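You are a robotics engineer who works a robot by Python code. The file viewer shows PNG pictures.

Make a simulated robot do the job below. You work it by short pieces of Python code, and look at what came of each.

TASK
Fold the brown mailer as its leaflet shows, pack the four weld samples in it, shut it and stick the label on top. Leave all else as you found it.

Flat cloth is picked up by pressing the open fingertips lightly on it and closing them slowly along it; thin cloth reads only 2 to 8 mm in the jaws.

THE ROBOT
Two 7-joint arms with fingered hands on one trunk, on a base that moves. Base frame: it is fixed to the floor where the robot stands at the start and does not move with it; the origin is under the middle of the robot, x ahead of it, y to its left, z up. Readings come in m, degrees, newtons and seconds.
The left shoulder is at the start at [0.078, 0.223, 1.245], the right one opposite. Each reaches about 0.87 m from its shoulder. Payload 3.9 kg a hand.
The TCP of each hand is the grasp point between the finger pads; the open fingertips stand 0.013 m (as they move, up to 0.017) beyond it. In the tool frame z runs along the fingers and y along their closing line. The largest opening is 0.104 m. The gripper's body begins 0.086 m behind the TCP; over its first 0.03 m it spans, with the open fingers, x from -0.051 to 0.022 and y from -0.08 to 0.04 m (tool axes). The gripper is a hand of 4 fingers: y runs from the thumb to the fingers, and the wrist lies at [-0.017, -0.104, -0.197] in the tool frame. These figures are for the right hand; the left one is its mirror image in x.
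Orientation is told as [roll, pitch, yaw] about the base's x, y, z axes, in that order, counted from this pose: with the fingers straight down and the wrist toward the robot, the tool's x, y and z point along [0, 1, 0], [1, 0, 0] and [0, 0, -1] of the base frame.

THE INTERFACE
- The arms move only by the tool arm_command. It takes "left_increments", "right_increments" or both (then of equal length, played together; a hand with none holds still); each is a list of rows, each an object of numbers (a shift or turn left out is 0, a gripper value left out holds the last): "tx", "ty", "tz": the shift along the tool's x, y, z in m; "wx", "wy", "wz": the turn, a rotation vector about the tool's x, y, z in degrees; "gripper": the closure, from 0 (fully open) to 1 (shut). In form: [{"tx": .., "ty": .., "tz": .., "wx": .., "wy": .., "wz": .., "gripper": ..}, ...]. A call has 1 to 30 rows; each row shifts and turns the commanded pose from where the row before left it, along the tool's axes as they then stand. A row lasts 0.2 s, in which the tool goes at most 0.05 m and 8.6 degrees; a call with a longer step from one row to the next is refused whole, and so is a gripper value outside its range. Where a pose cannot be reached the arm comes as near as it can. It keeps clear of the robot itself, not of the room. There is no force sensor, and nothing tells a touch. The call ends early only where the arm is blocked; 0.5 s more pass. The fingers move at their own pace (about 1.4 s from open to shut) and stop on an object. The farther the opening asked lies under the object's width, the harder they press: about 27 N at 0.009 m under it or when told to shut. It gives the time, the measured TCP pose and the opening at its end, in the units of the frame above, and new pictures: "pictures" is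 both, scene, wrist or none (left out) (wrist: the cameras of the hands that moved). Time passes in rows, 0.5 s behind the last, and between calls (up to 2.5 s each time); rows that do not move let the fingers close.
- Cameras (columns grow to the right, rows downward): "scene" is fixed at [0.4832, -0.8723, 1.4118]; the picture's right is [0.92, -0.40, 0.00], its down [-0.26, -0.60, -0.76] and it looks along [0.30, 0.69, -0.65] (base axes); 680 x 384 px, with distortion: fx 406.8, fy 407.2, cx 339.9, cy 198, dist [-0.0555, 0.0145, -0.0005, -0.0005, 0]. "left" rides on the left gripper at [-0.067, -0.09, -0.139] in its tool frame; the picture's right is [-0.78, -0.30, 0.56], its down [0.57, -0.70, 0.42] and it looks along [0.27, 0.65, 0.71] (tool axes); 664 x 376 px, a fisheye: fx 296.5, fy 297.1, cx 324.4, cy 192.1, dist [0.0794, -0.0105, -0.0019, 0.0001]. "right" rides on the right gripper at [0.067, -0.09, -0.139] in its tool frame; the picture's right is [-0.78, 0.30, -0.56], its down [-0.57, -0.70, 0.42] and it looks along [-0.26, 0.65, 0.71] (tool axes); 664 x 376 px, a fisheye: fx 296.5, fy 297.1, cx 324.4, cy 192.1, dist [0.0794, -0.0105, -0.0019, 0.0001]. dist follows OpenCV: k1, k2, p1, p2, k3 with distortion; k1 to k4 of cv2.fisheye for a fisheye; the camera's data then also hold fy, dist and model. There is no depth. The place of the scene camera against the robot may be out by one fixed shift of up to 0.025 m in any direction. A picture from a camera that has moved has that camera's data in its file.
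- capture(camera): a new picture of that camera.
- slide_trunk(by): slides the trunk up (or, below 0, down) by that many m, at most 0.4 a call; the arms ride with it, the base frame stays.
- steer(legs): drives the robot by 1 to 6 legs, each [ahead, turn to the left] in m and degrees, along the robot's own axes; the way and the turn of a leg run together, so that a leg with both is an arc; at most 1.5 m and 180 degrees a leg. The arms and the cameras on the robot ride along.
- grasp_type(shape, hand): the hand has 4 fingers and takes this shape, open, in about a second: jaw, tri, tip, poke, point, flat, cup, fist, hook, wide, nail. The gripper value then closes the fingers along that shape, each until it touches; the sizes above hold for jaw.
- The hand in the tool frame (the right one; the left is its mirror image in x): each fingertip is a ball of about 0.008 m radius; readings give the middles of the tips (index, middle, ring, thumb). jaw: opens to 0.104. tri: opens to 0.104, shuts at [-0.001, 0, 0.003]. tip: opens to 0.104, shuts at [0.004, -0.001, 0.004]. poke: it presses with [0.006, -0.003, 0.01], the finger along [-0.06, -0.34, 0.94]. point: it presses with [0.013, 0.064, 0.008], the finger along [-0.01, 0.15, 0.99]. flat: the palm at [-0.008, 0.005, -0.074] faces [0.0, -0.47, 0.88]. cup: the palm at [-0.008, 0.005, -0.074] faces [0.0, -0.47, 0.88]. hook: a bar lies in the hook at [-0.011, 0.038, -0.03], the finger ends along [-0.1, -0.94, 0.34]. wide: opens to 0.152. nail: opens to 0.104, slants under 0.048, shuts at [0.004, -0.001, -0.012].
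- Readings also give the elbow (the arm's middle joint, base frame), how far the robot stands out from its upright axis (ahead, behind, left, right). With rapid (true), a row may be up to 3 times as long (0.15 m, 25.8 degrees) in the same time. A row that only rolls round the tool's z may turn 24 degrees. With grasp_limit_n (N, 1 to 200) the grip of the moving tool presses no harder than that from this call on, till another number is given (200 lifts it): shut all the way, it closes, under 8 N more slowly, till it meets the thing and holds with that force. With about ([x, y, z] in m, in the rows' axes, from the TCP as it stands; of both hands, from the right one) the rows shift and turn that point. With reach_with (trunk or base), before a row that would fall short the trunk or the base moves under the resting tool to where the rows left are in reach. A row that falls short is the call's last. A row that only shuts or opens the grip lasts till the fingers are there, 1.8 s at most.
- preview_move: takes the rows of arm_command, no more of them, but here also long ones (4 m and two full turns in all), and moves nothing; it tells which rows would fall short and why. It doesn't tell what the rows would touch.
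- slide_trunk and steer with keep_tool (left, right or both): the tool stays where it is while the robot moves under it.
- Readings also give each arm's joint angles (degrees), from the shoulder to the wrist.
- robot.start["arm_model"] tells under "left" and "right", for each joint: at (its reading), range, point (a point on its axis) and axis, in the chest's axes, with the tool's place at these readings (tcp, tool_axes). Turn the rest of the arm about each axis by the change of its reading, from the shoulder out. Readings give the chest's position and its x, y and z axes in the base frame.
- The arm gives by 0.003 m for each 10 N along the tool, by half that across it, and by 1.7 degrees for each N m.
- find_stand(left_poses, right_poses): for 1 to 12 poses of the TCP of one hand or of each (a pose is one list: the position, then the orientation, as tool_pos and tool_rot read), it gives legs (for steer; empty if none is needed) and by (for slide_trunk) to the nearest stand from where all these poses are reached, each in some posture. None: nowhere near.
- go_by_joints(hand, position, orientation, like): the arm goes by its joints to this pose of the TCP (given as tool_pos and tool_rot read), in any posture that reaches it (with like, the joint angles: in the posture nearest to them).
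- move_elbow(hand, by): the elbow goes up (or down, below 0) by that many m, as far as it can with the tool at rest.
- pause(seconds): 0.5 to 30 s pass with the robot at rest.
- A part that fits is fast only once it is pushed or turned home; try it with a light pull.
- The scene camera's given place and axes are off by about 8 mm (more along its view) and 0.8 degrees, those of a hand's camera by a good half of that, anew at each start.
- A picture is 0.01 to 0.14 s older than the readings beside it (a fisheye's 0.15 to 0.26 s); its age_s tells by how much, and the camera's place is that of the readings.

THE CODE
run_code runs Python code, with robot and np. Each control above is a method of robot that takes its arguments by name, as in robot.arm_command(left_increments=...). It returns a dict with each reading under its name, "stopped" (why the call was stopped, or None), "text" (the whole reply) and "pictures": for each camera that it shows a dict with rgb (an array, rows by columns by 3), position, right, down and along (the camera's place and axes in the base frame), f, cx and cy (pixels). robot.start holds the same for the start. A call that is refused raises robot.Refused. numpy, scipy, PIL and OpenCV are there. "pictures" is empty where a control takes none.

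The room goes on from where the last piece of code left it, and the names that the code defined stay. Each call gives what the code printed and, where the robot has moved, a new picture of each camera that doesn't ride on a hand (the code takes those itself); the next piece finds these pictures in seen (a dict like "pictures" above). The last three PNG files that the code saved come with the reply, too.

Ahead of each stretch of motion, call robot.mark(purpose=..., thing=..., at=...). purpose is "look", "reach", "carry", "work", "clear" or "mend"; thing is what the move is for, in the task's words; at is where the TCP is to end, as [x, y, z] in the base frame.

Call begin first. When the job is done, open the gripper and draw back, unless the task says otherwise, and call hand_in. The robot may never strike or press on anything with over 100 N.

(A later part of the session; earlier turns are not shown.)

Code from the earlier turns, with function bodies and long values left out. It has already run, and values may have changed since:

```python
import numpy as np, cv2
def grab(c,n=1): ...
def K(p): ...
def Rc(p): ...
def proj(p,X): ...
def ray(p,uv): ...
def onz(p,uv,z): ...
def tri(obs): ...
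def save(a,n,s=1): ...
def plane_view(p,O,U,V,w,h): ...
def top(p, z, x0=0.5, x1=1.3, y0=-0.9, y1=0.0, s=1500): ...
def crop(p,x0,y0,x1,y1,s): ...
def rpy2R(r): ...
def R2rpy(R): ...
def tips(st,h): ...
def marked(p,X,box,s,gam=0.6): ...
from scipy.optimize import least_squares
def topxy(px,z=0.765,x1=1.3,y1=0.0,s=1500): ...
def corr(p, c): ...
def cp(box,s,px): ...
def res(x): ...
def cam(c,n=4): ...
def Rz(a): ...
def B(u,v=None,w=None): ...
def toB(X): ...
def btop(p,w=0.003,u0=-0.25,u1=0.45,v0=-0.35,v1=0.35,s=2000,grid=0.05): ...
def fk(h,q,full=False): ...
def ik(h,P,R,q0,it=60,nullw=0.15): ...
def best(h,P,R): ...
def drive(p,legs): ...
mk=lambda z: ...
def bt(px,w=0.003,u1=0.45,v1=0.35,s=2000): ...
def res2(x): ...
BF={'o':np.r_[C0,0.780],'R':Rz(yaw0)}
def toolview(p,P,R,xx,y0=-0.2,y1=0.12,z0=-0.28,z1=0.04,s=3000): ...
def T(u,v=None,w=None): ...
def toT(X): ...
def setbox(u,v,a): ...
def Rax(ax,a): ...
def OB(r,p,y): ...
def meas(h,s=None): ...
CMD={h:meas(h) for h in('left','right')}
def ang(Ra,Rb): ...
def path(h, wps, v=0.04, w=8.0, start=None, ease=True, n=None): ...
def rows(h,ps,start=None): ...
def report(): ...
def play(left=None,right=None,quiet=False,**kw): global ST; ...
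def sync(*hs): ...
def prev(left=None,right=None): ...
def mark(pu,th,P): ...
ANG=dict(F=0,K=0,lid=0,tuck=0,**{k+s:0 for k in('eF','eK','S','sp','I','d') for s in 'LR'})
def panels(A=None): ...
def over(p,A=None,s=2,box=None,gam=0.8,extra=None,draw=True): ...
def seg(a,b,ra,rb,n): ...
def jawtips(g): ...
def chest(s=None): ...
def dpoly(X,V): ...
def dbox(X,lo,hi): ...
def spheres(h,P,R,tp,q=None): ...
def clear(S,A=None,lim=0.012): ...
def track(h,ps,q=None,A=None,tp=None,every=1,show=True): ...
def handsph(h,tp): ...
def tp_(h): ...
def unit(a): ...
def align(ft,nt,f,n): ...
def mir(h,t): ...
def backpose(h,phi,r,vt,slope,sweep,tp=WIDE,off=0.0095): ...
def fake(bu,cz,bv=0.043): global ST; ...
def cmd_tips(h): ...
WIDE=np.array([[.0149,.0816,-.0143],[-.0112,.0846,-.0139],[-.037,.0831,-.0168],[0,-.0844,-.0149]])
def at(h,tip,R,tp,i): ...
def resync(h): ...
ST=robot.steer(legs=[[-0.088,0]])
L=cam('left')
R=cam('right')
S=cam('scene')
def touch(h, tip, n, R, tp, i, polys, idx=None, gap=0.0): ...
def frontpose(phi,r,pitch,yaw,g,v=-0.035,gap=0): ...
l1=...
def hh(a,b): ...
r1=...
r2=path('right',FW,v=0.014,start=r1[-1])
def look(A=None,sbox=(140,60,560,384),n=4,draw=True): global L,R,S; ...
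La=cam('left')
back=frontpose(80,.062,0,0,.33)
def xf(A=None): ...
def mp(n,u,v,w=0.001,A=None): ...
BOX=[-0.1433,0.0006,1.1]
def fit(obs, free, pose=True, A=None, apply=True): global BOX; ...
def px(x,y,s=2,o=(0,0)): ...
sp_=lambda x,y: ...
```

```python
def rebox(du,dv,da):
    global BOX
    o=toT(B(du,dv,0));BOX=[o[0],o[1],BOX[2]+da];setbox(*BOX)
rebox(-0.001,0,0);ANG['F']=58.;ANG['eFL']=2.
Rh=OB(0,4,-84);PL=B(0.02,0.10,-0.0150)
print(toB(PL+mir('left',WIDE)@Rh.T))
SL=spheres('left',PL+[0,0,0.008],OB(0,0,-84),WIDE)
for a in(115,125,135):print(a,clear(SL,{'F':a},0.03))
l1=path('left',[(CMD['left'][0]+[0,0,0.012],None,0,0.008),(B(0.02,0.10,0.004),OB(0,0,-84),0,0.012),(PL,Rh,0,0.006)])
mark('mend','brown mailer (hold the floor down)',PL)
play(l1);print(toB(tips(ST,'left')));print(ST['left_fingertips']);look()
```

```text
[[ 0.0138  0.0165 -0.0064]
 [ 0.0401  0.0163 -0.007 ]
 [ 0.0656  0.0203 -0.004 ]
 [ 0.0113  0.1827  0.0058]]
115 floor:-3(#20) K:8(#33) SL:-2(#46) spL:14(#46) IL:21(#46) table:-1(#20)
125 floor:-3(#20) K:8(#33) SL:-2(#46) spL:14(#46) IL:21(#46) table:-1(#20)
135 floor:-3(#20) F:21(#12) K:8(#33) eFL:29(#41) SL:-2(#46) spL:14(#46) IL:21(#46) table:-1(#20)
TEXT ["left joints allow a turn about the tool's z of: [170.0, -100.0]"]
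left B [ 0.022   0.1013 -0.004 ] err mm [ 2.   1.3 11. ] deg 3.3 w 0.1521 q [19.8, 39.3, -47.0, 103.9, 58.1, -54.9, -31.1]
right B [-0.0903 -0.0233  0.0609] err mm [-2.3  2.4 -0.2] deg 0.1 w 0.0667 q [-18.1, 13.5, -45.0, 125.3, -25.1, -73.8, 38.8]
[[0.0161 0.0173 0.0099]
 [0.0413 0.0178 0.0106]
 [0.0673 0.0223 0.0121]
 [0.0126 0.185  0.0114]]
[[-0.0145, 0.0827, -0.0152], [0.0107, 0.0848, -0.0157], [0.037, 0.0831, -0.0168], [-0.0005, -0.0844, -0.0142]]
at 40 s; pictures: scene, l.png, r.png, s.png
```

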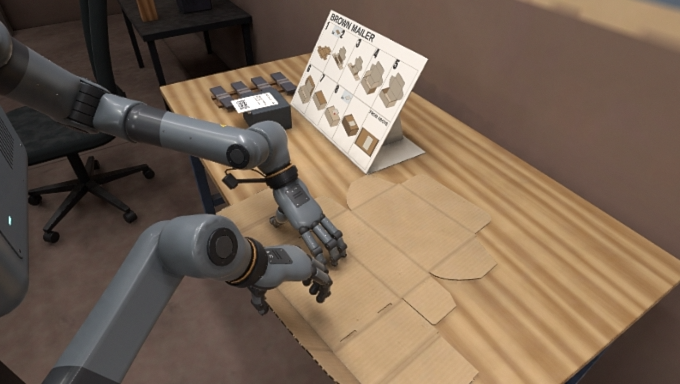

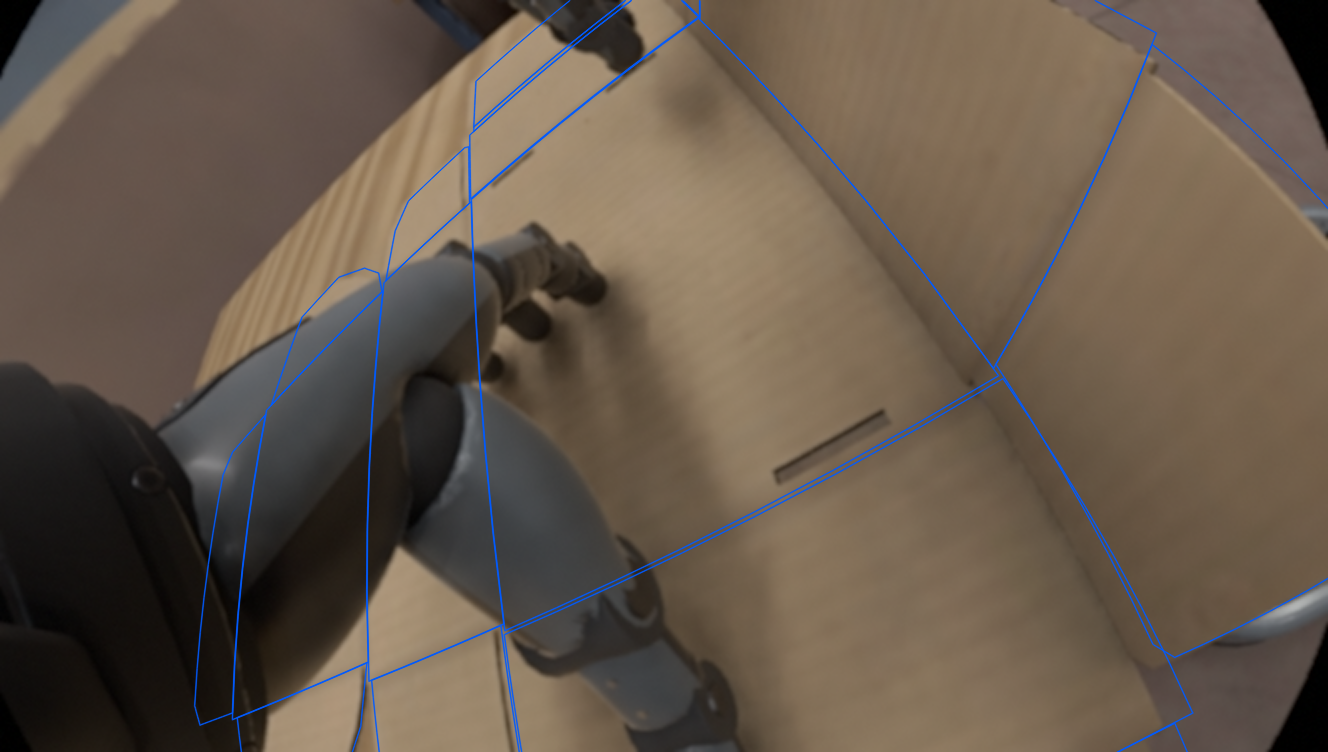

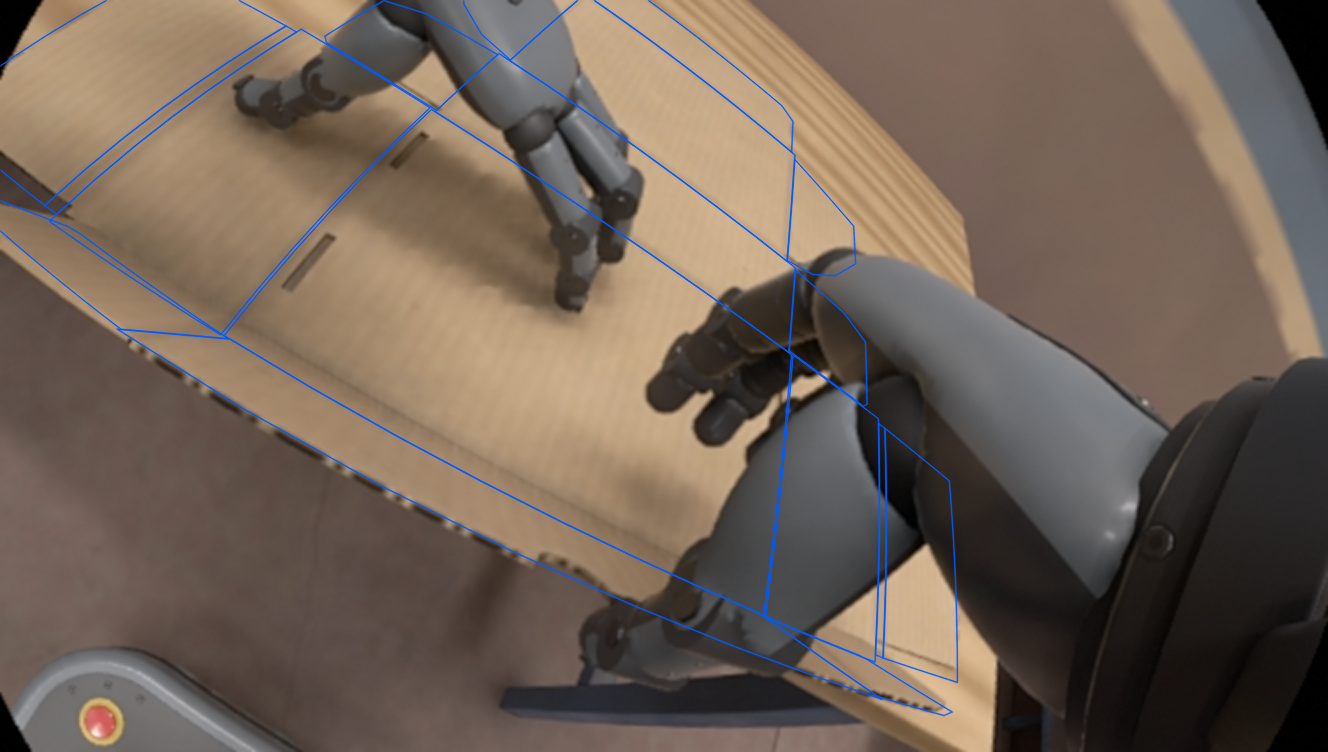

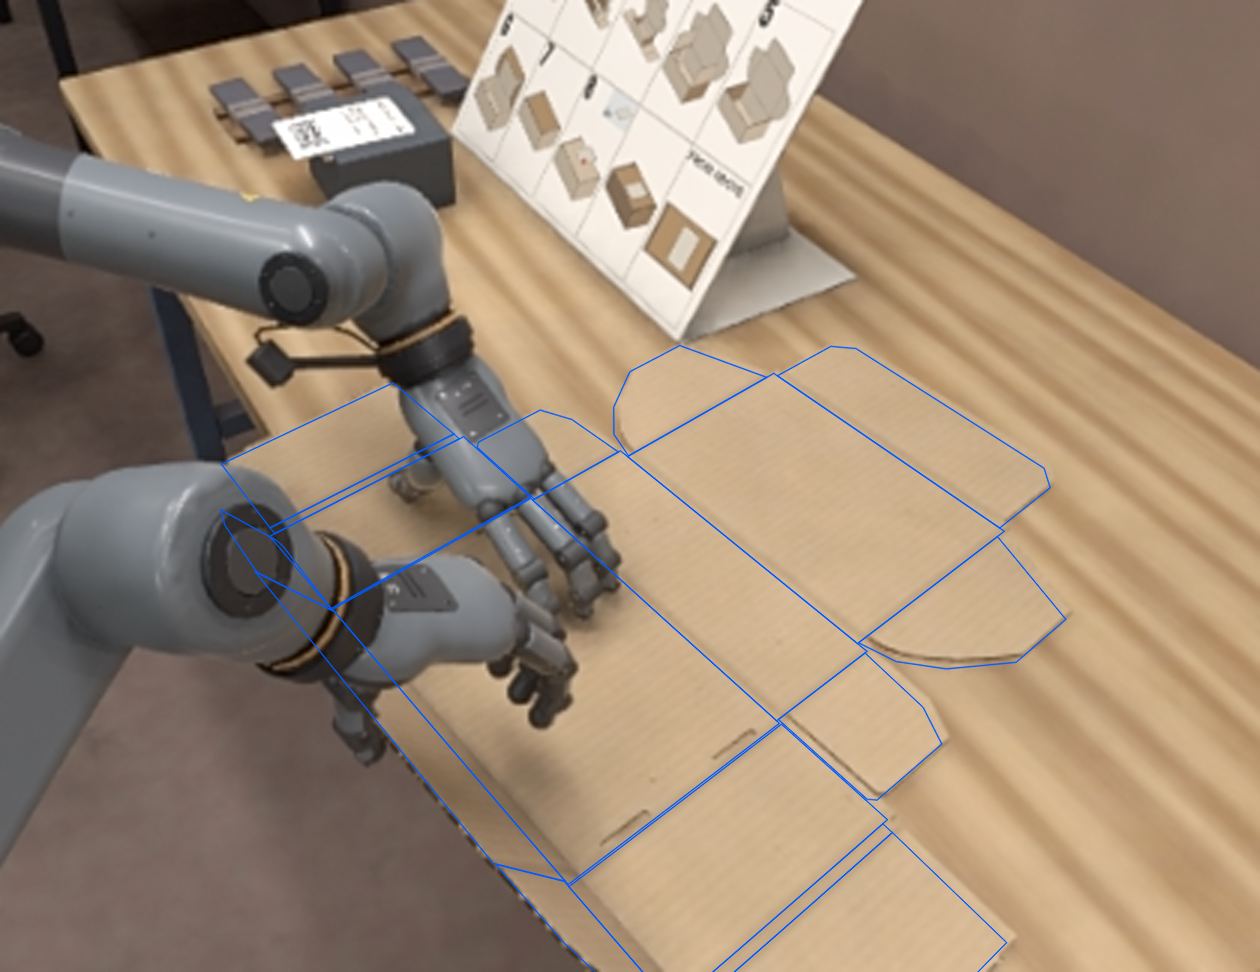

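```python
fit([(R,px(330,236),'floor',-.0255,.1167),(R,px(286,290),'floor',-.0585,.1167),(R,px(393,166),'floor',.0255,.1167),(S,sp_(602,846),'floor',-.0585,-.1165),(S,sp_(648,813),'floor',-.0255,-.1165),(S,sp_(714,760),'floor',.0255,-.1165),(S,sp_(755,732),'floor',.0585,-.1165),
(L,px(777,478),'floor',-.0255,.1167),(L,px(886,416),'floor',-.0585,.1167),(R,px(128,340),'F',-.162,.12,.001),(L,px(1153,64),'F',-.162,.12,.001)],['F'])
FW=[frontpose(*a,v=-0.028) for a in[(65,.063,-3,-3,.33),(80,.063,-3,-3,.33),(95,.063,-3,-3,.33),(110,.063,-3,-3,.4),(123,.063,-3,-3,.5),(135,.063,-3,-3,.55)]]
r2=path('right',FW,v=0.014)
SL=spheres('left',*meas('left'),WIDE);print([round(float(hh(SL,spheres('right',p[0],p[1],jawtips(p[2])))),3) for p in r2],clear(SL,{'F':135},0.03))
mark('work','brown mailer (fold the front wall up)',r2[-1][0])
play(right=r2)
La=cam('left');Ra=cam('right');print(toB(tips(ST,'right')))
BW=[frontpose(*a,v=-0.028) for a in[(120,.063,-3,-3,.5),(100,.063,-3,-3,.4),(78,.063,-3,-3,.33)]]
play(right=path('right',BW,v=0.018))
look({'F':90})
save(np.vstack([over(La,{'F':135},1.5),over(L,{'F':90},1.5)]),'l.png')
```

```text
box [-0.1153  0.0014  7.247 ] {'F': 52.6} res [ 0.3 -2.8 -1.5 -2.1  0.1 -1.6 -0.1 -0.1 -0.3 -0.5 -0.2  0.5 -0.3 -0.4 -3.8 -0.5 -1.2 -1.1 -3.4 -0.7  0.4 -5. ]
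[0.06, 0.053, 0.049, 0.046, 0.043, 0.043, 0.04, 0.038] floor:-1(#20) F:17(#12) K:13(#33) eFL:24(#42) SL:2(#46) spL:14(#46) IL:21(#46) table:1(#20)
TEXT ["right joints allow a turn about the tool's z of: [40.0, -260.0]"]
left B [ 0.0162  0.0984 -0.0025] err mm [ 2.6 -2.2 12.5] deg 3.7 w 0.1521 q [19.7, 39.1, -47.0, 103.9, 57.8, -54.5, -30.8]
right B [-0.0121 -0.0287  0.0576] err mm [-2.2  0.9  2.6] deg 0.5 w 0.0462 q [-3.9, 13.0, -40.5, 114.1, -16.5, -70.7, 38.3]
[[ 0.0187 -0.0209  0.0553]
 [ 0.0194 -0.0418  0.0555]
 [ 0.0181 -0.0623  0.0594]
 [-0.0449 -0.026   0.0525]]
TEXT ["right joints allow a turn about the tool's z of: [40.0, -320.0]"]
left B [ 0.0162  0.0985 -0.0022] err mm [ 2.7 -2.1 12.8] deg 3.7 w 0.1521 q [19.8, 39.1, -47.0, 103.9, 57.9, -54.5, -30.9]
right B [-0.0628 -0.0305  0.0647] err mm [ 1.5 -0.2  1.1] deg 0.4 w 0.0691 q [-12.6, 16.2, -43.5, 122.9, -21.0, -71.0, 38.9]
at 45 s; pictures: scene, r.png, s.png, l.png
```

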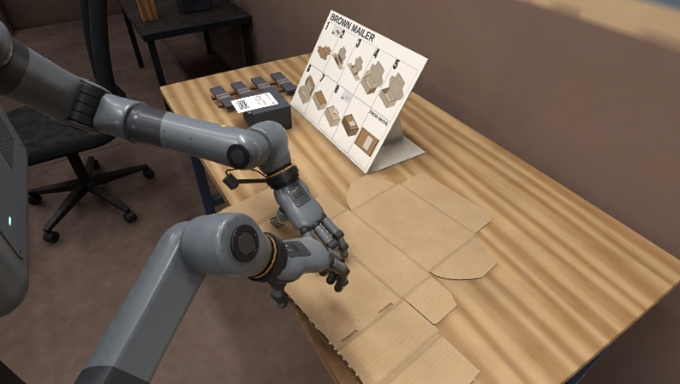

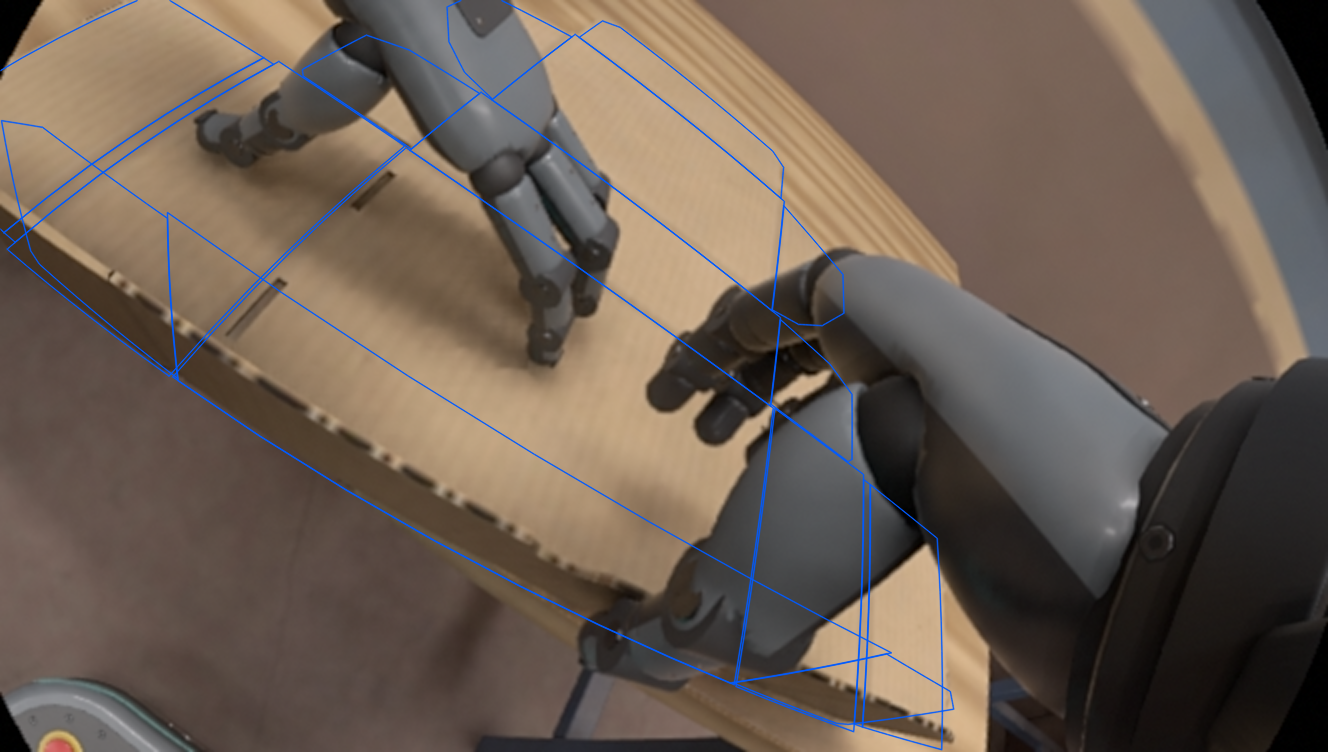

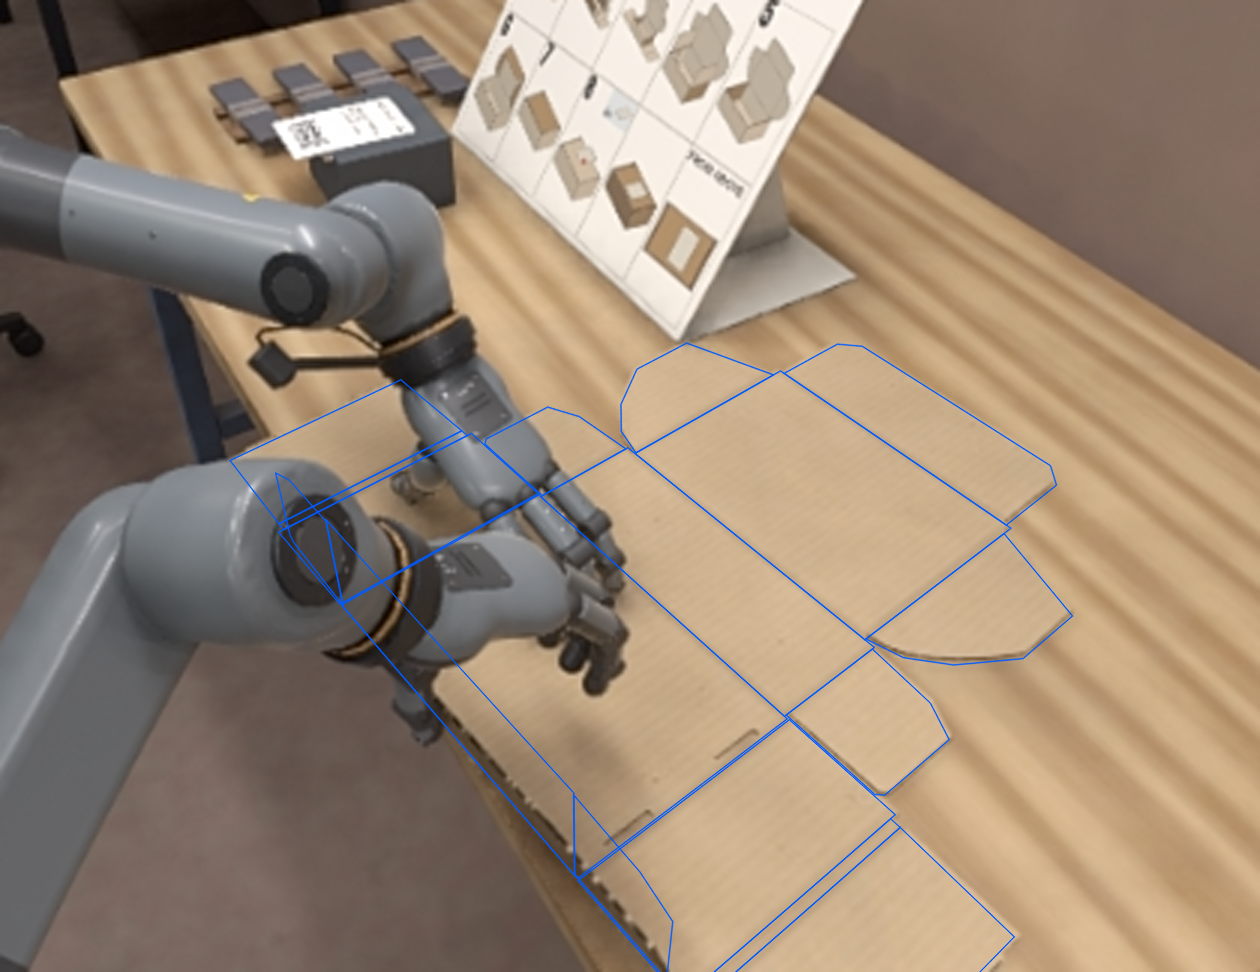

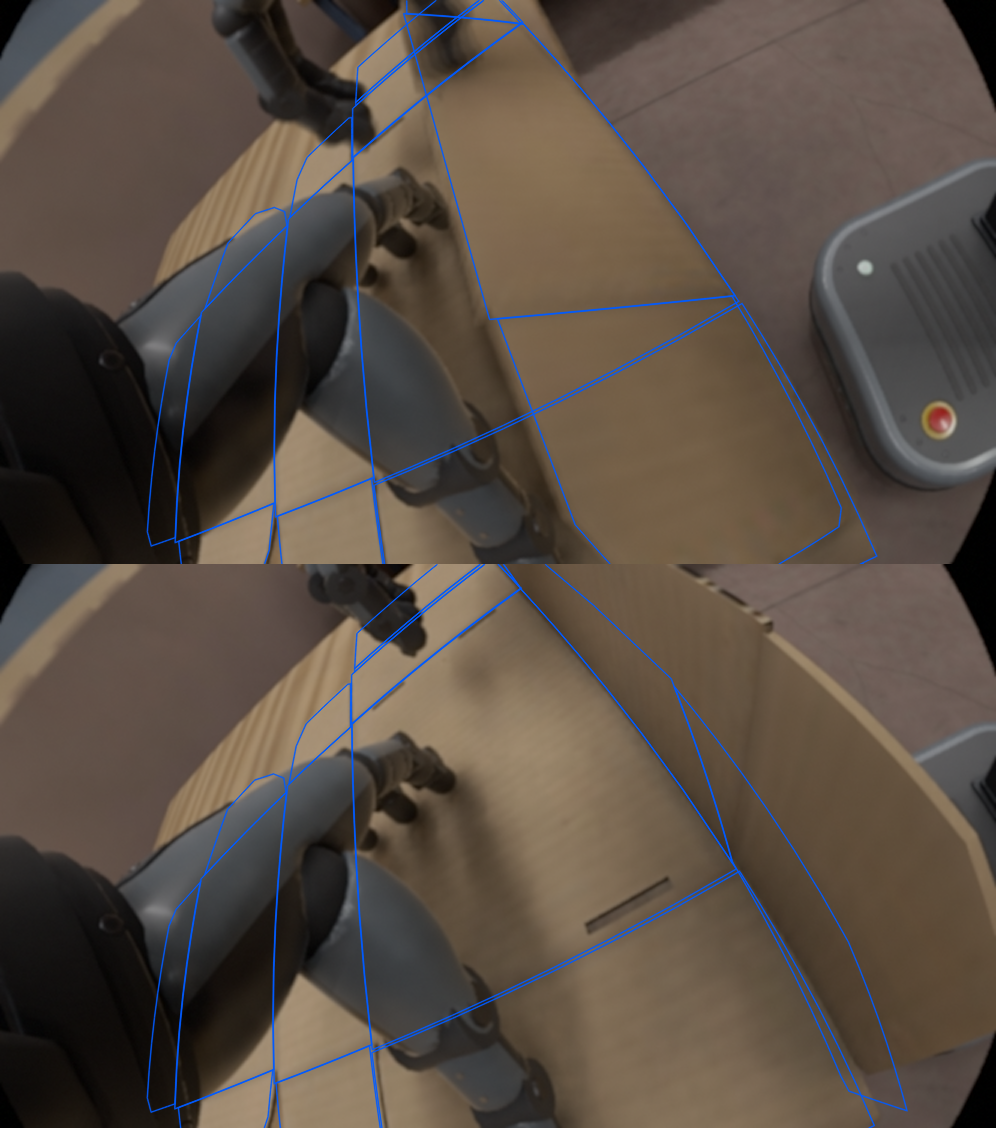

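```python
fit([(R,px(283,281),'floor',-.0255,.1167),(R,px(355,208),'floor',.0255,.1167),(S,sp_(650,813),'floor',-.0255,-.1165),(S,sp_(716,759),'floor',.0255,-.1165),(S,sp_(757,731),'floor',.0585,-.1165),
(L,px(588,930-564,1.5),'floor',-.0255,.1167),(L,px(668,882-564,1.5),'floor',-.0585,.1167),(R,px(112,274),'F',-.162,.12,.001),(L,px(769,628-564,1.5),'F',-.162,.12,.001)],['F'])
print(clear(spheres('right',*meas('right'),tp_('right'))))
mark('clear','brown mailer (front wall)',CMD['right'][0])
play(right=path('right',[(CMD['right'][0]+BF['R']@[-0.008,0,-0.006],None,0.0)],v=0.004))
look();print(clear(spheres('right',*meas('right'),tp_('right')),lim=0.03))
```

```text
box [-0.1159  0.0007  7.4067] {'F': 75.9} res [-1.9  0.9 -1.6  1.4 -0.9 -0.1 -0.8  1.2 -1.   0.2 -3.   1.   0.9  1.5 -3.5  2.  -3.3 -0.6]
F:-5(#44)
TEXT ["right joints allow a turn about the tool's z of: [40.0, -320.0]"]
left B [ 0.0174  0.0985 -0.0022] err mm [ 2.8 -2.7 12.8] deg 3.7 w 0.1522 q [19.8, 39.0, -47.0, 103.9, 57.9, -54.5, -30.9]
right B [-0.0717 -0.029   0.0575] err mm [-0.   0.5 -0.1] deg 0.4 w 0.0929 q [-14.4, 16.9, -44.1, 123.0, -22.2, -69.4, 39.7]
F:12(#43)
at 47 s; pictures: scene, l.png, r.png, s.png
```

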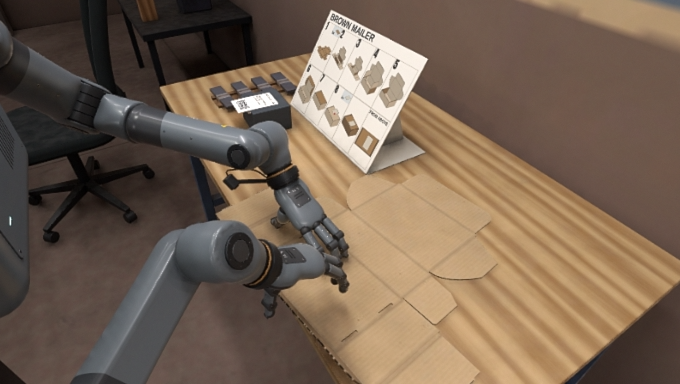

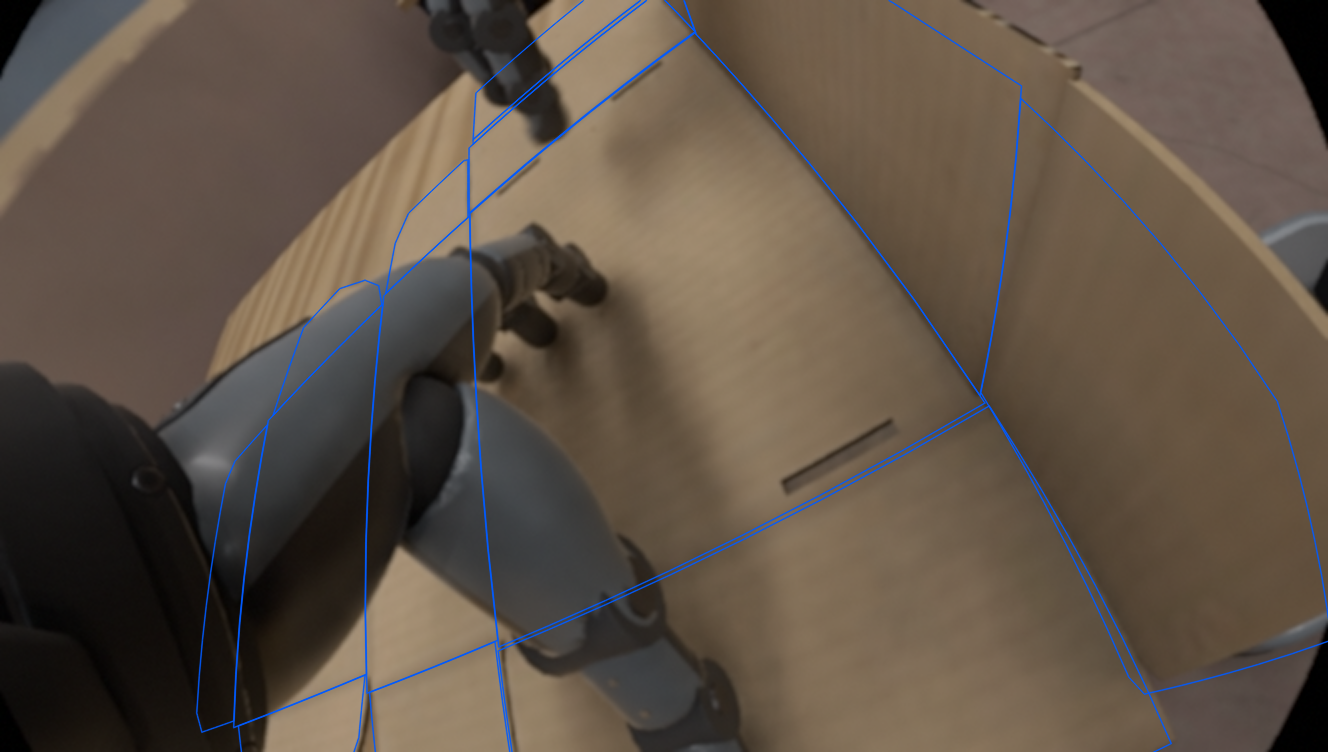

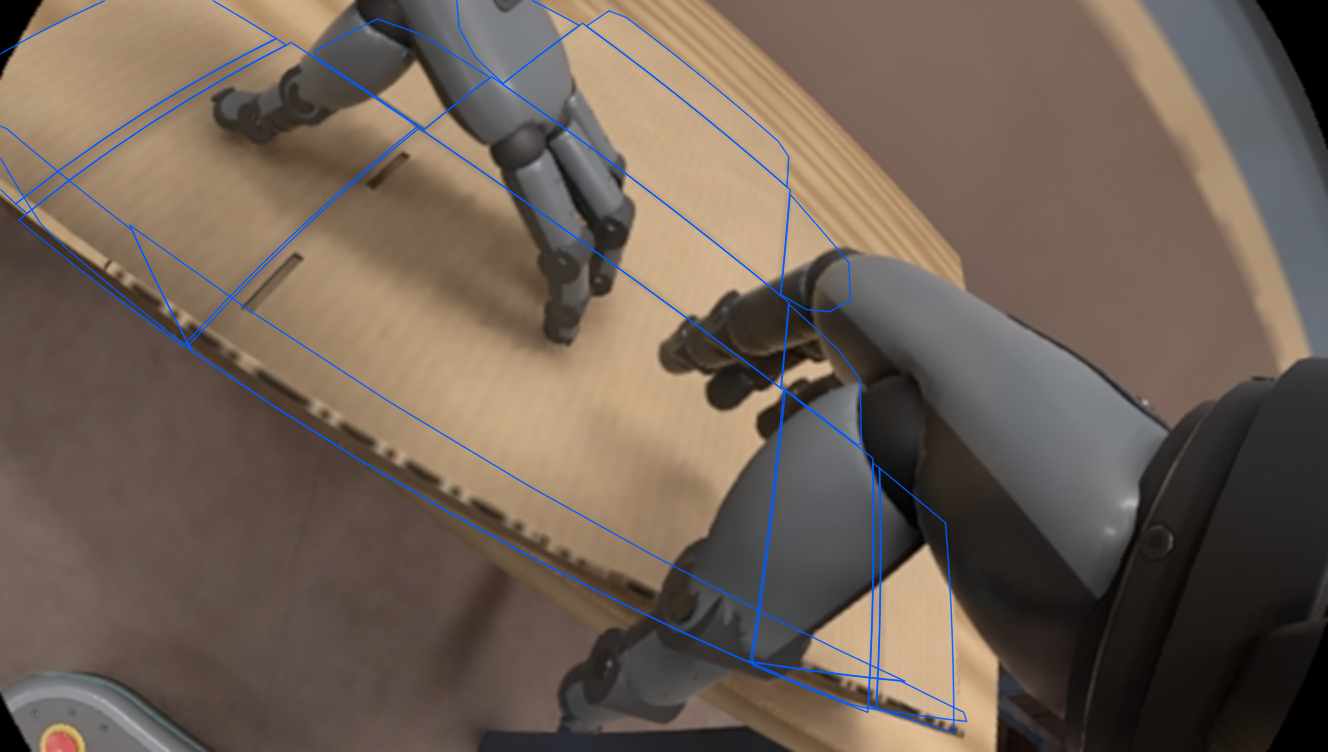

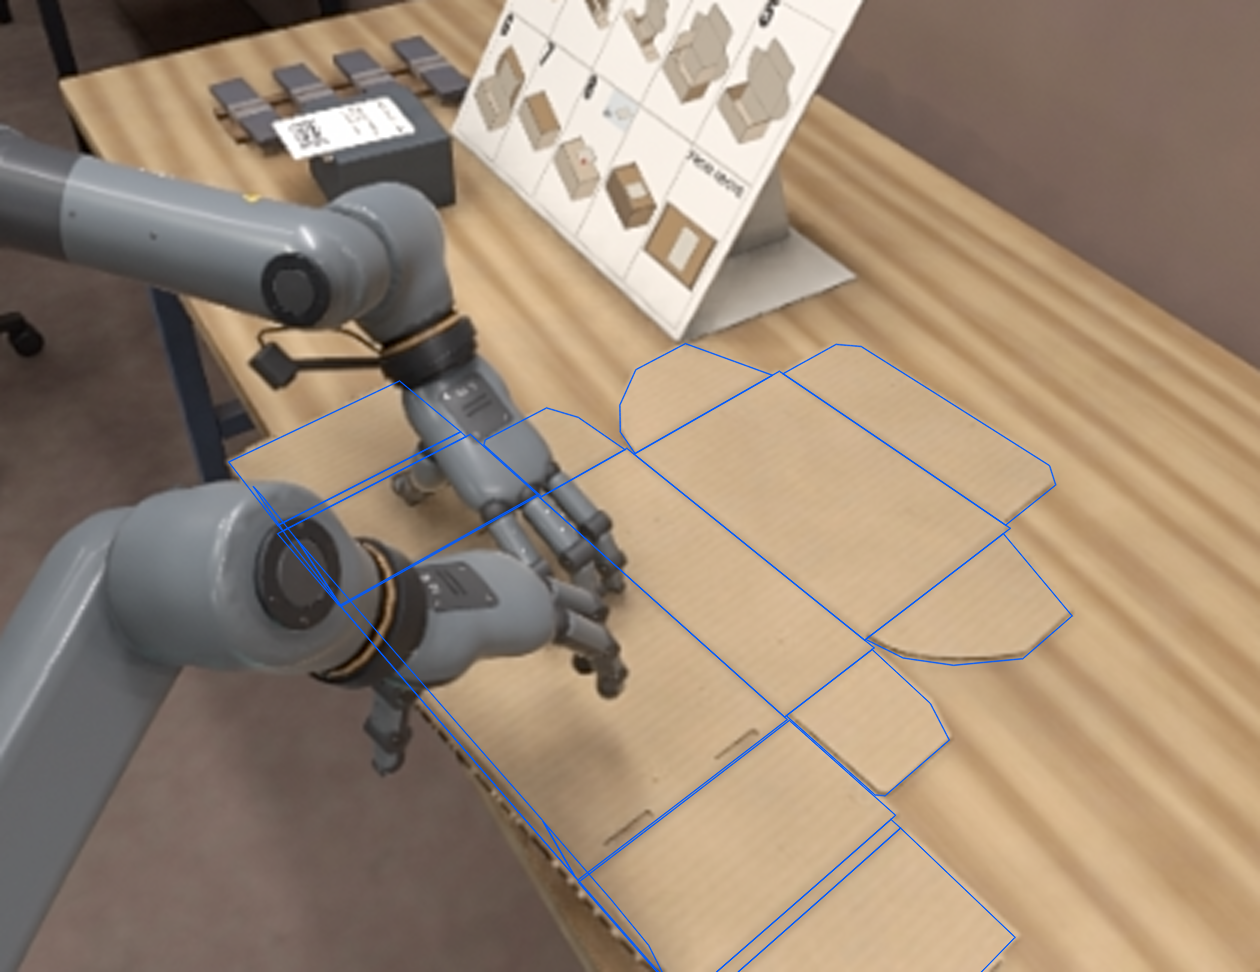

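```python
fit([(R,px(108,266),'F',-.162,.12,.001),(L,px(1077,69),'F',-.162,.12,.001)],['F'],pose=False)
print(clear(spheres('right',*meas('right'),tp_('right')),lim=0.03));print(ST['right_fingertips'])
L=cam('left',6);R=cam('right',6);S=cam('scene',6)
save(over(S,None,12,(240,260,330,340),0.7,draw=False),'a.png');save(over(R,None,6,(250,250,420,376),0.7,draw=False),'b.png');save(over(L,None,2),'c.png')
```

```text
box [-0.1159  0.0007  7.4068] {'F': 68.8} res [-4.8 -2.  -1.1  0.7]
F:5(#43)
[[0.0116, 0.0578, 0.003], [-0.0111, 0.0599, 0.0046], [-0.0351, 0.0594, 0.0011], [-0.0006, -0.0606, 0.001]]
at 50 s; pictures: a.png, b.png, c.png
```

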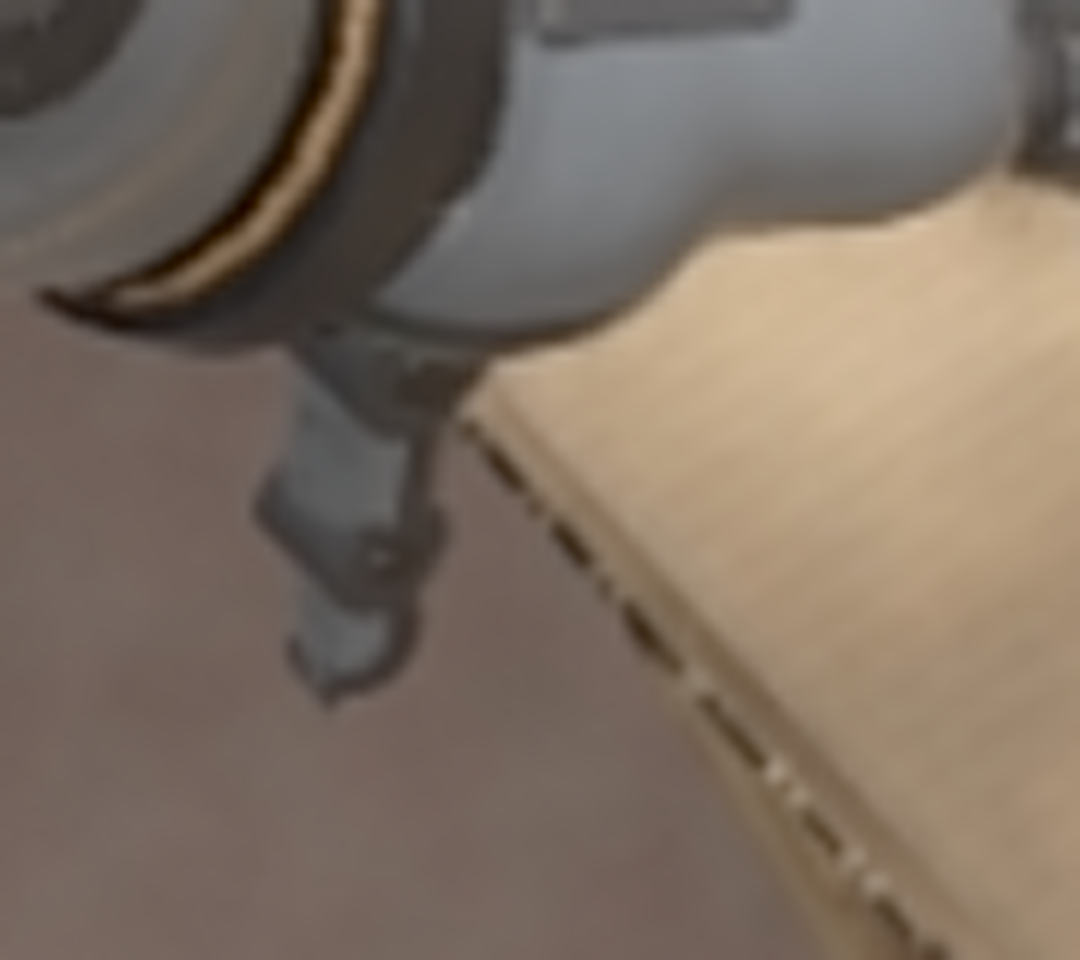

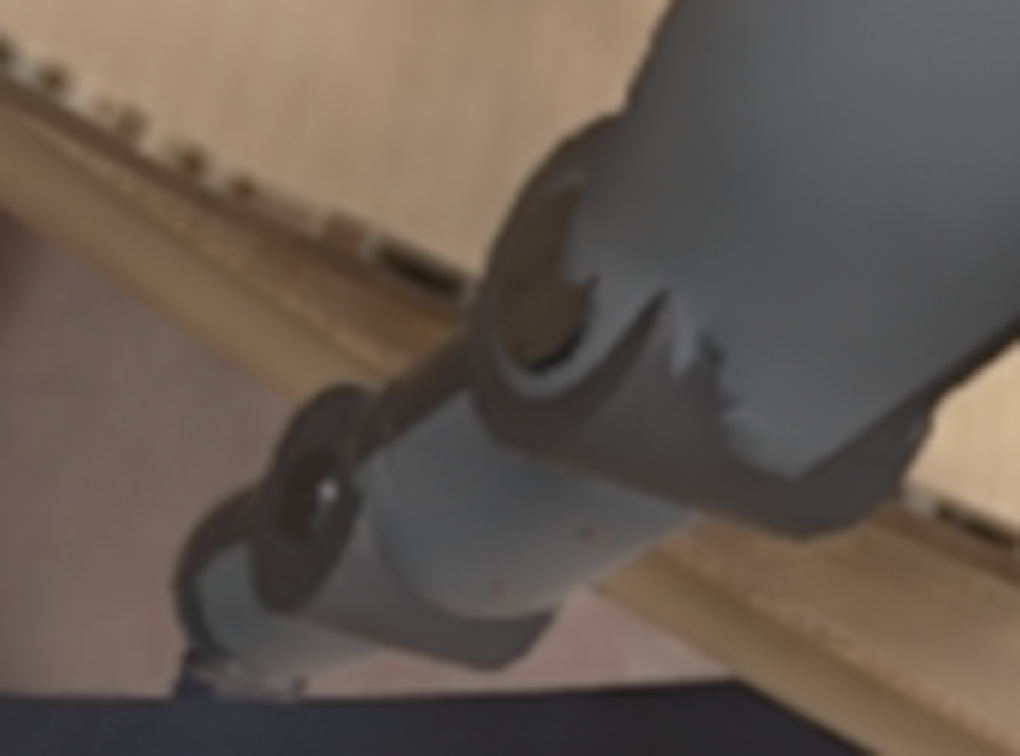

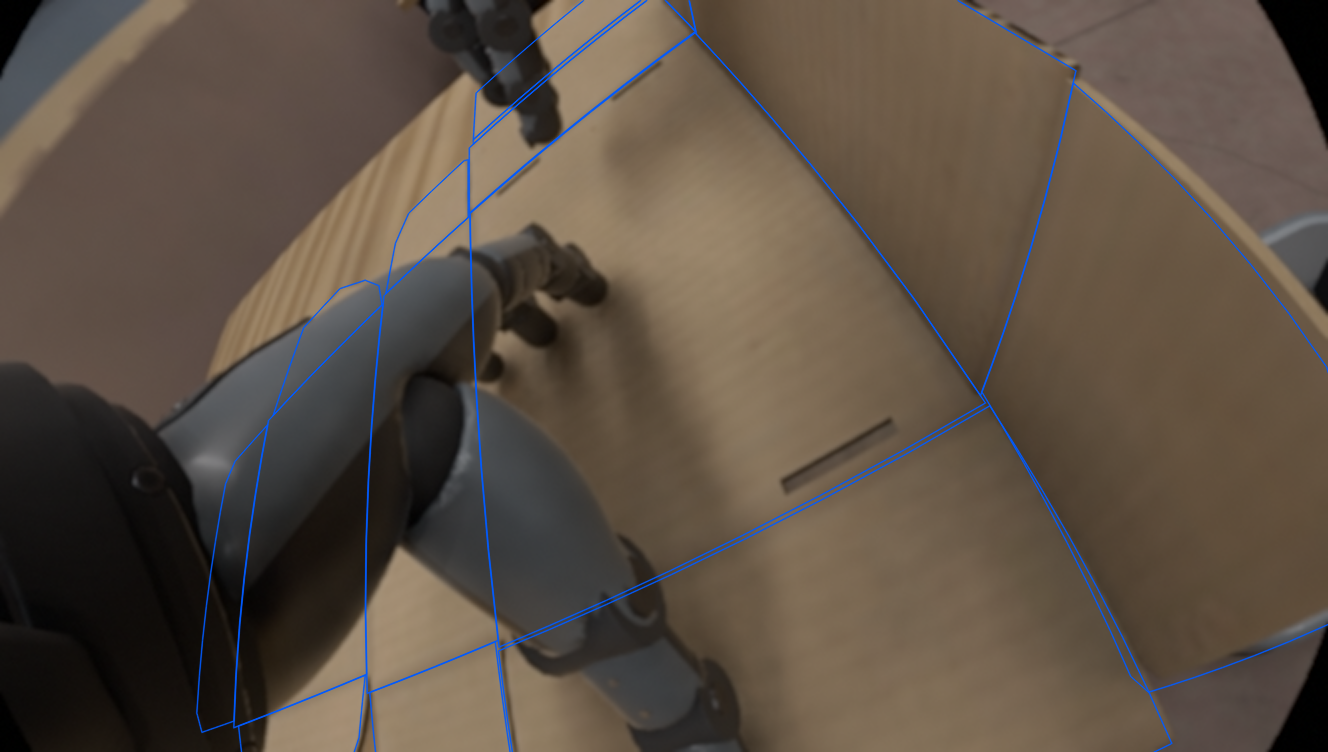

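```python
SL=spheres('left',*meas('left'),tp_('left'))
for a in(135,145,155,165,172):print(a,clear(SL,{'F':a},0.02))
FW=[frontpose(*a,v=-0.042) for a in[(75,.063,-3,-3,.3),(92,.063,-3,-3,.45),(110,.063,-3,-3,.55),(125,.063,-5,-3,.6),(140,.063,-8,-3,.6),(155,.062,-10,-3,.6),(169,.061,-10,-3,.6)]]
r2=path('right',FW,v=0.016)
print([round(float(hh(SL,spheres('right',p[0],p[1],jawtips(p[2])))),3) for p in r2]);print(toB(r2[-1][0]+jawtips(.6)@r2[-1][1].T));prev(right=r2)
```

```text
135 floor:0(#20) F:19(#12) K:14(#33) SL:4(#46) spL:18(#46) table:2(#20)
145 floor:0(#20) F:13(#3) K:14(#33) eFL:17(#42) SL:4(#46) spL:18(#46) table:2(#20)
155 floor:0(#20) F:7(#4) K:14(#33) eFL:11(#44) SL:4(#46) spL:18(#46) table:2(#20)
165 floor:0(#20) F:3(#6) K:14(#33) eFL:8(#45) SL:4(#46) spL:18(#46) table:2(#20)
172 floor:0(#20) F:2(#7) K:14(#33) eFL:9(#46) SL:4(#46) spL:18(#46) table:2(#20)
[0.048, 0.058, 0.058, 0.055, 0.052, 0.049, 0.046, 0.041, 0.039]
[[ 0.0359 -0.036   0.0288]
 [ 0.0348 -0.056   0.0288]
 [ 0.033  -0.0769  0.0328]
 [-0.0221 -0.042   0.0205]]
9 rows: every row is in reach
right fingertips at the last pose, as now bent (base frame): [[0.725, -0.449, 0.814], [0.732, -0.471, 0.814], [0.736, -0.495, 0.816], [0.614, -0.489, 0.796]]
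at 52 s; pictures: scene
```

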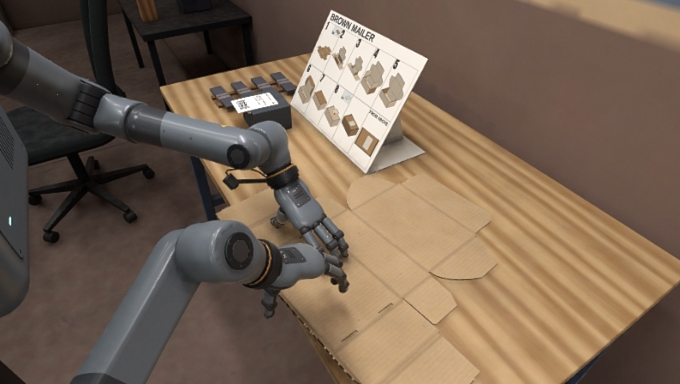

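```python
mark('work','brown mailer (crease the front wall)',r2[-1][0])
play(right=r2)
La=cam('left');Ra=cam('right');print(toB(tips(ST,'right')))
BW=[frontpose(*a,v=vv_) for a,vv_ in[((150,.062,-10,-3,.6),-.042),((128,.063,-5,-3,.55),-.04),((105,.063,-3,-2,.45),-.032)]]+[(B(-0.083,-0.018,0.056),OB(0,-3,0),.35)]
play(right=path('right',BW,v=0.018))
look({'F':85})
save(np.vstack([over(La,{'F':167},1.5),over(L,{'F':85},1.5)]),'l.png')
```

```text
TEXT ["right joints allow a turn about the tool's z of: [40.0, -310.0]"]
left B [ 0.017   0.0984 -0.0023] err mm [ 2.4 -2.8 12.7] deg 3.3 w 0.1519 q [20.0, 38.8, -47.2, 103.6, 57.1, -54.7, -30.0]
right B [ 0.0046 -0.0416  0.0428] err mm [-1.8  1.9 15. ] deg 1.8 w 0.0623 q [-5.4, 14.5, -39.2, 110.5, -18.9, -60.4, 39.6]
[[ 0.0323 -0.0338  0.0439]
 [ 0.031  -0.0536  0.0434]
 [ 0.0276 -0.0745  0.0459]
 [-0.05   -0.0414  0.0334]]
TEXT ["right joints allow a turn about the tool's z of: [50.0, -320.0]"]
left B [ 0.0169  0.0973 -0.0029] err mm [ 2.3 -3.9 12.1] deg 3.6 w 0.1518 q [19.9, 39.0, -47.0, 104.0, 57.7, -54.6, -30.7]
right B [-0.0832 -0.0183  0.0575] err mm [-0.2 -0.3  1.5] deg 0.4 w 0.0654 q [-15.7, 18.4, -45.9, 124.5, -21.9, -67.9, 38.2]
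at 57 s; pictures: scene, r.png, s.png, l.png
```

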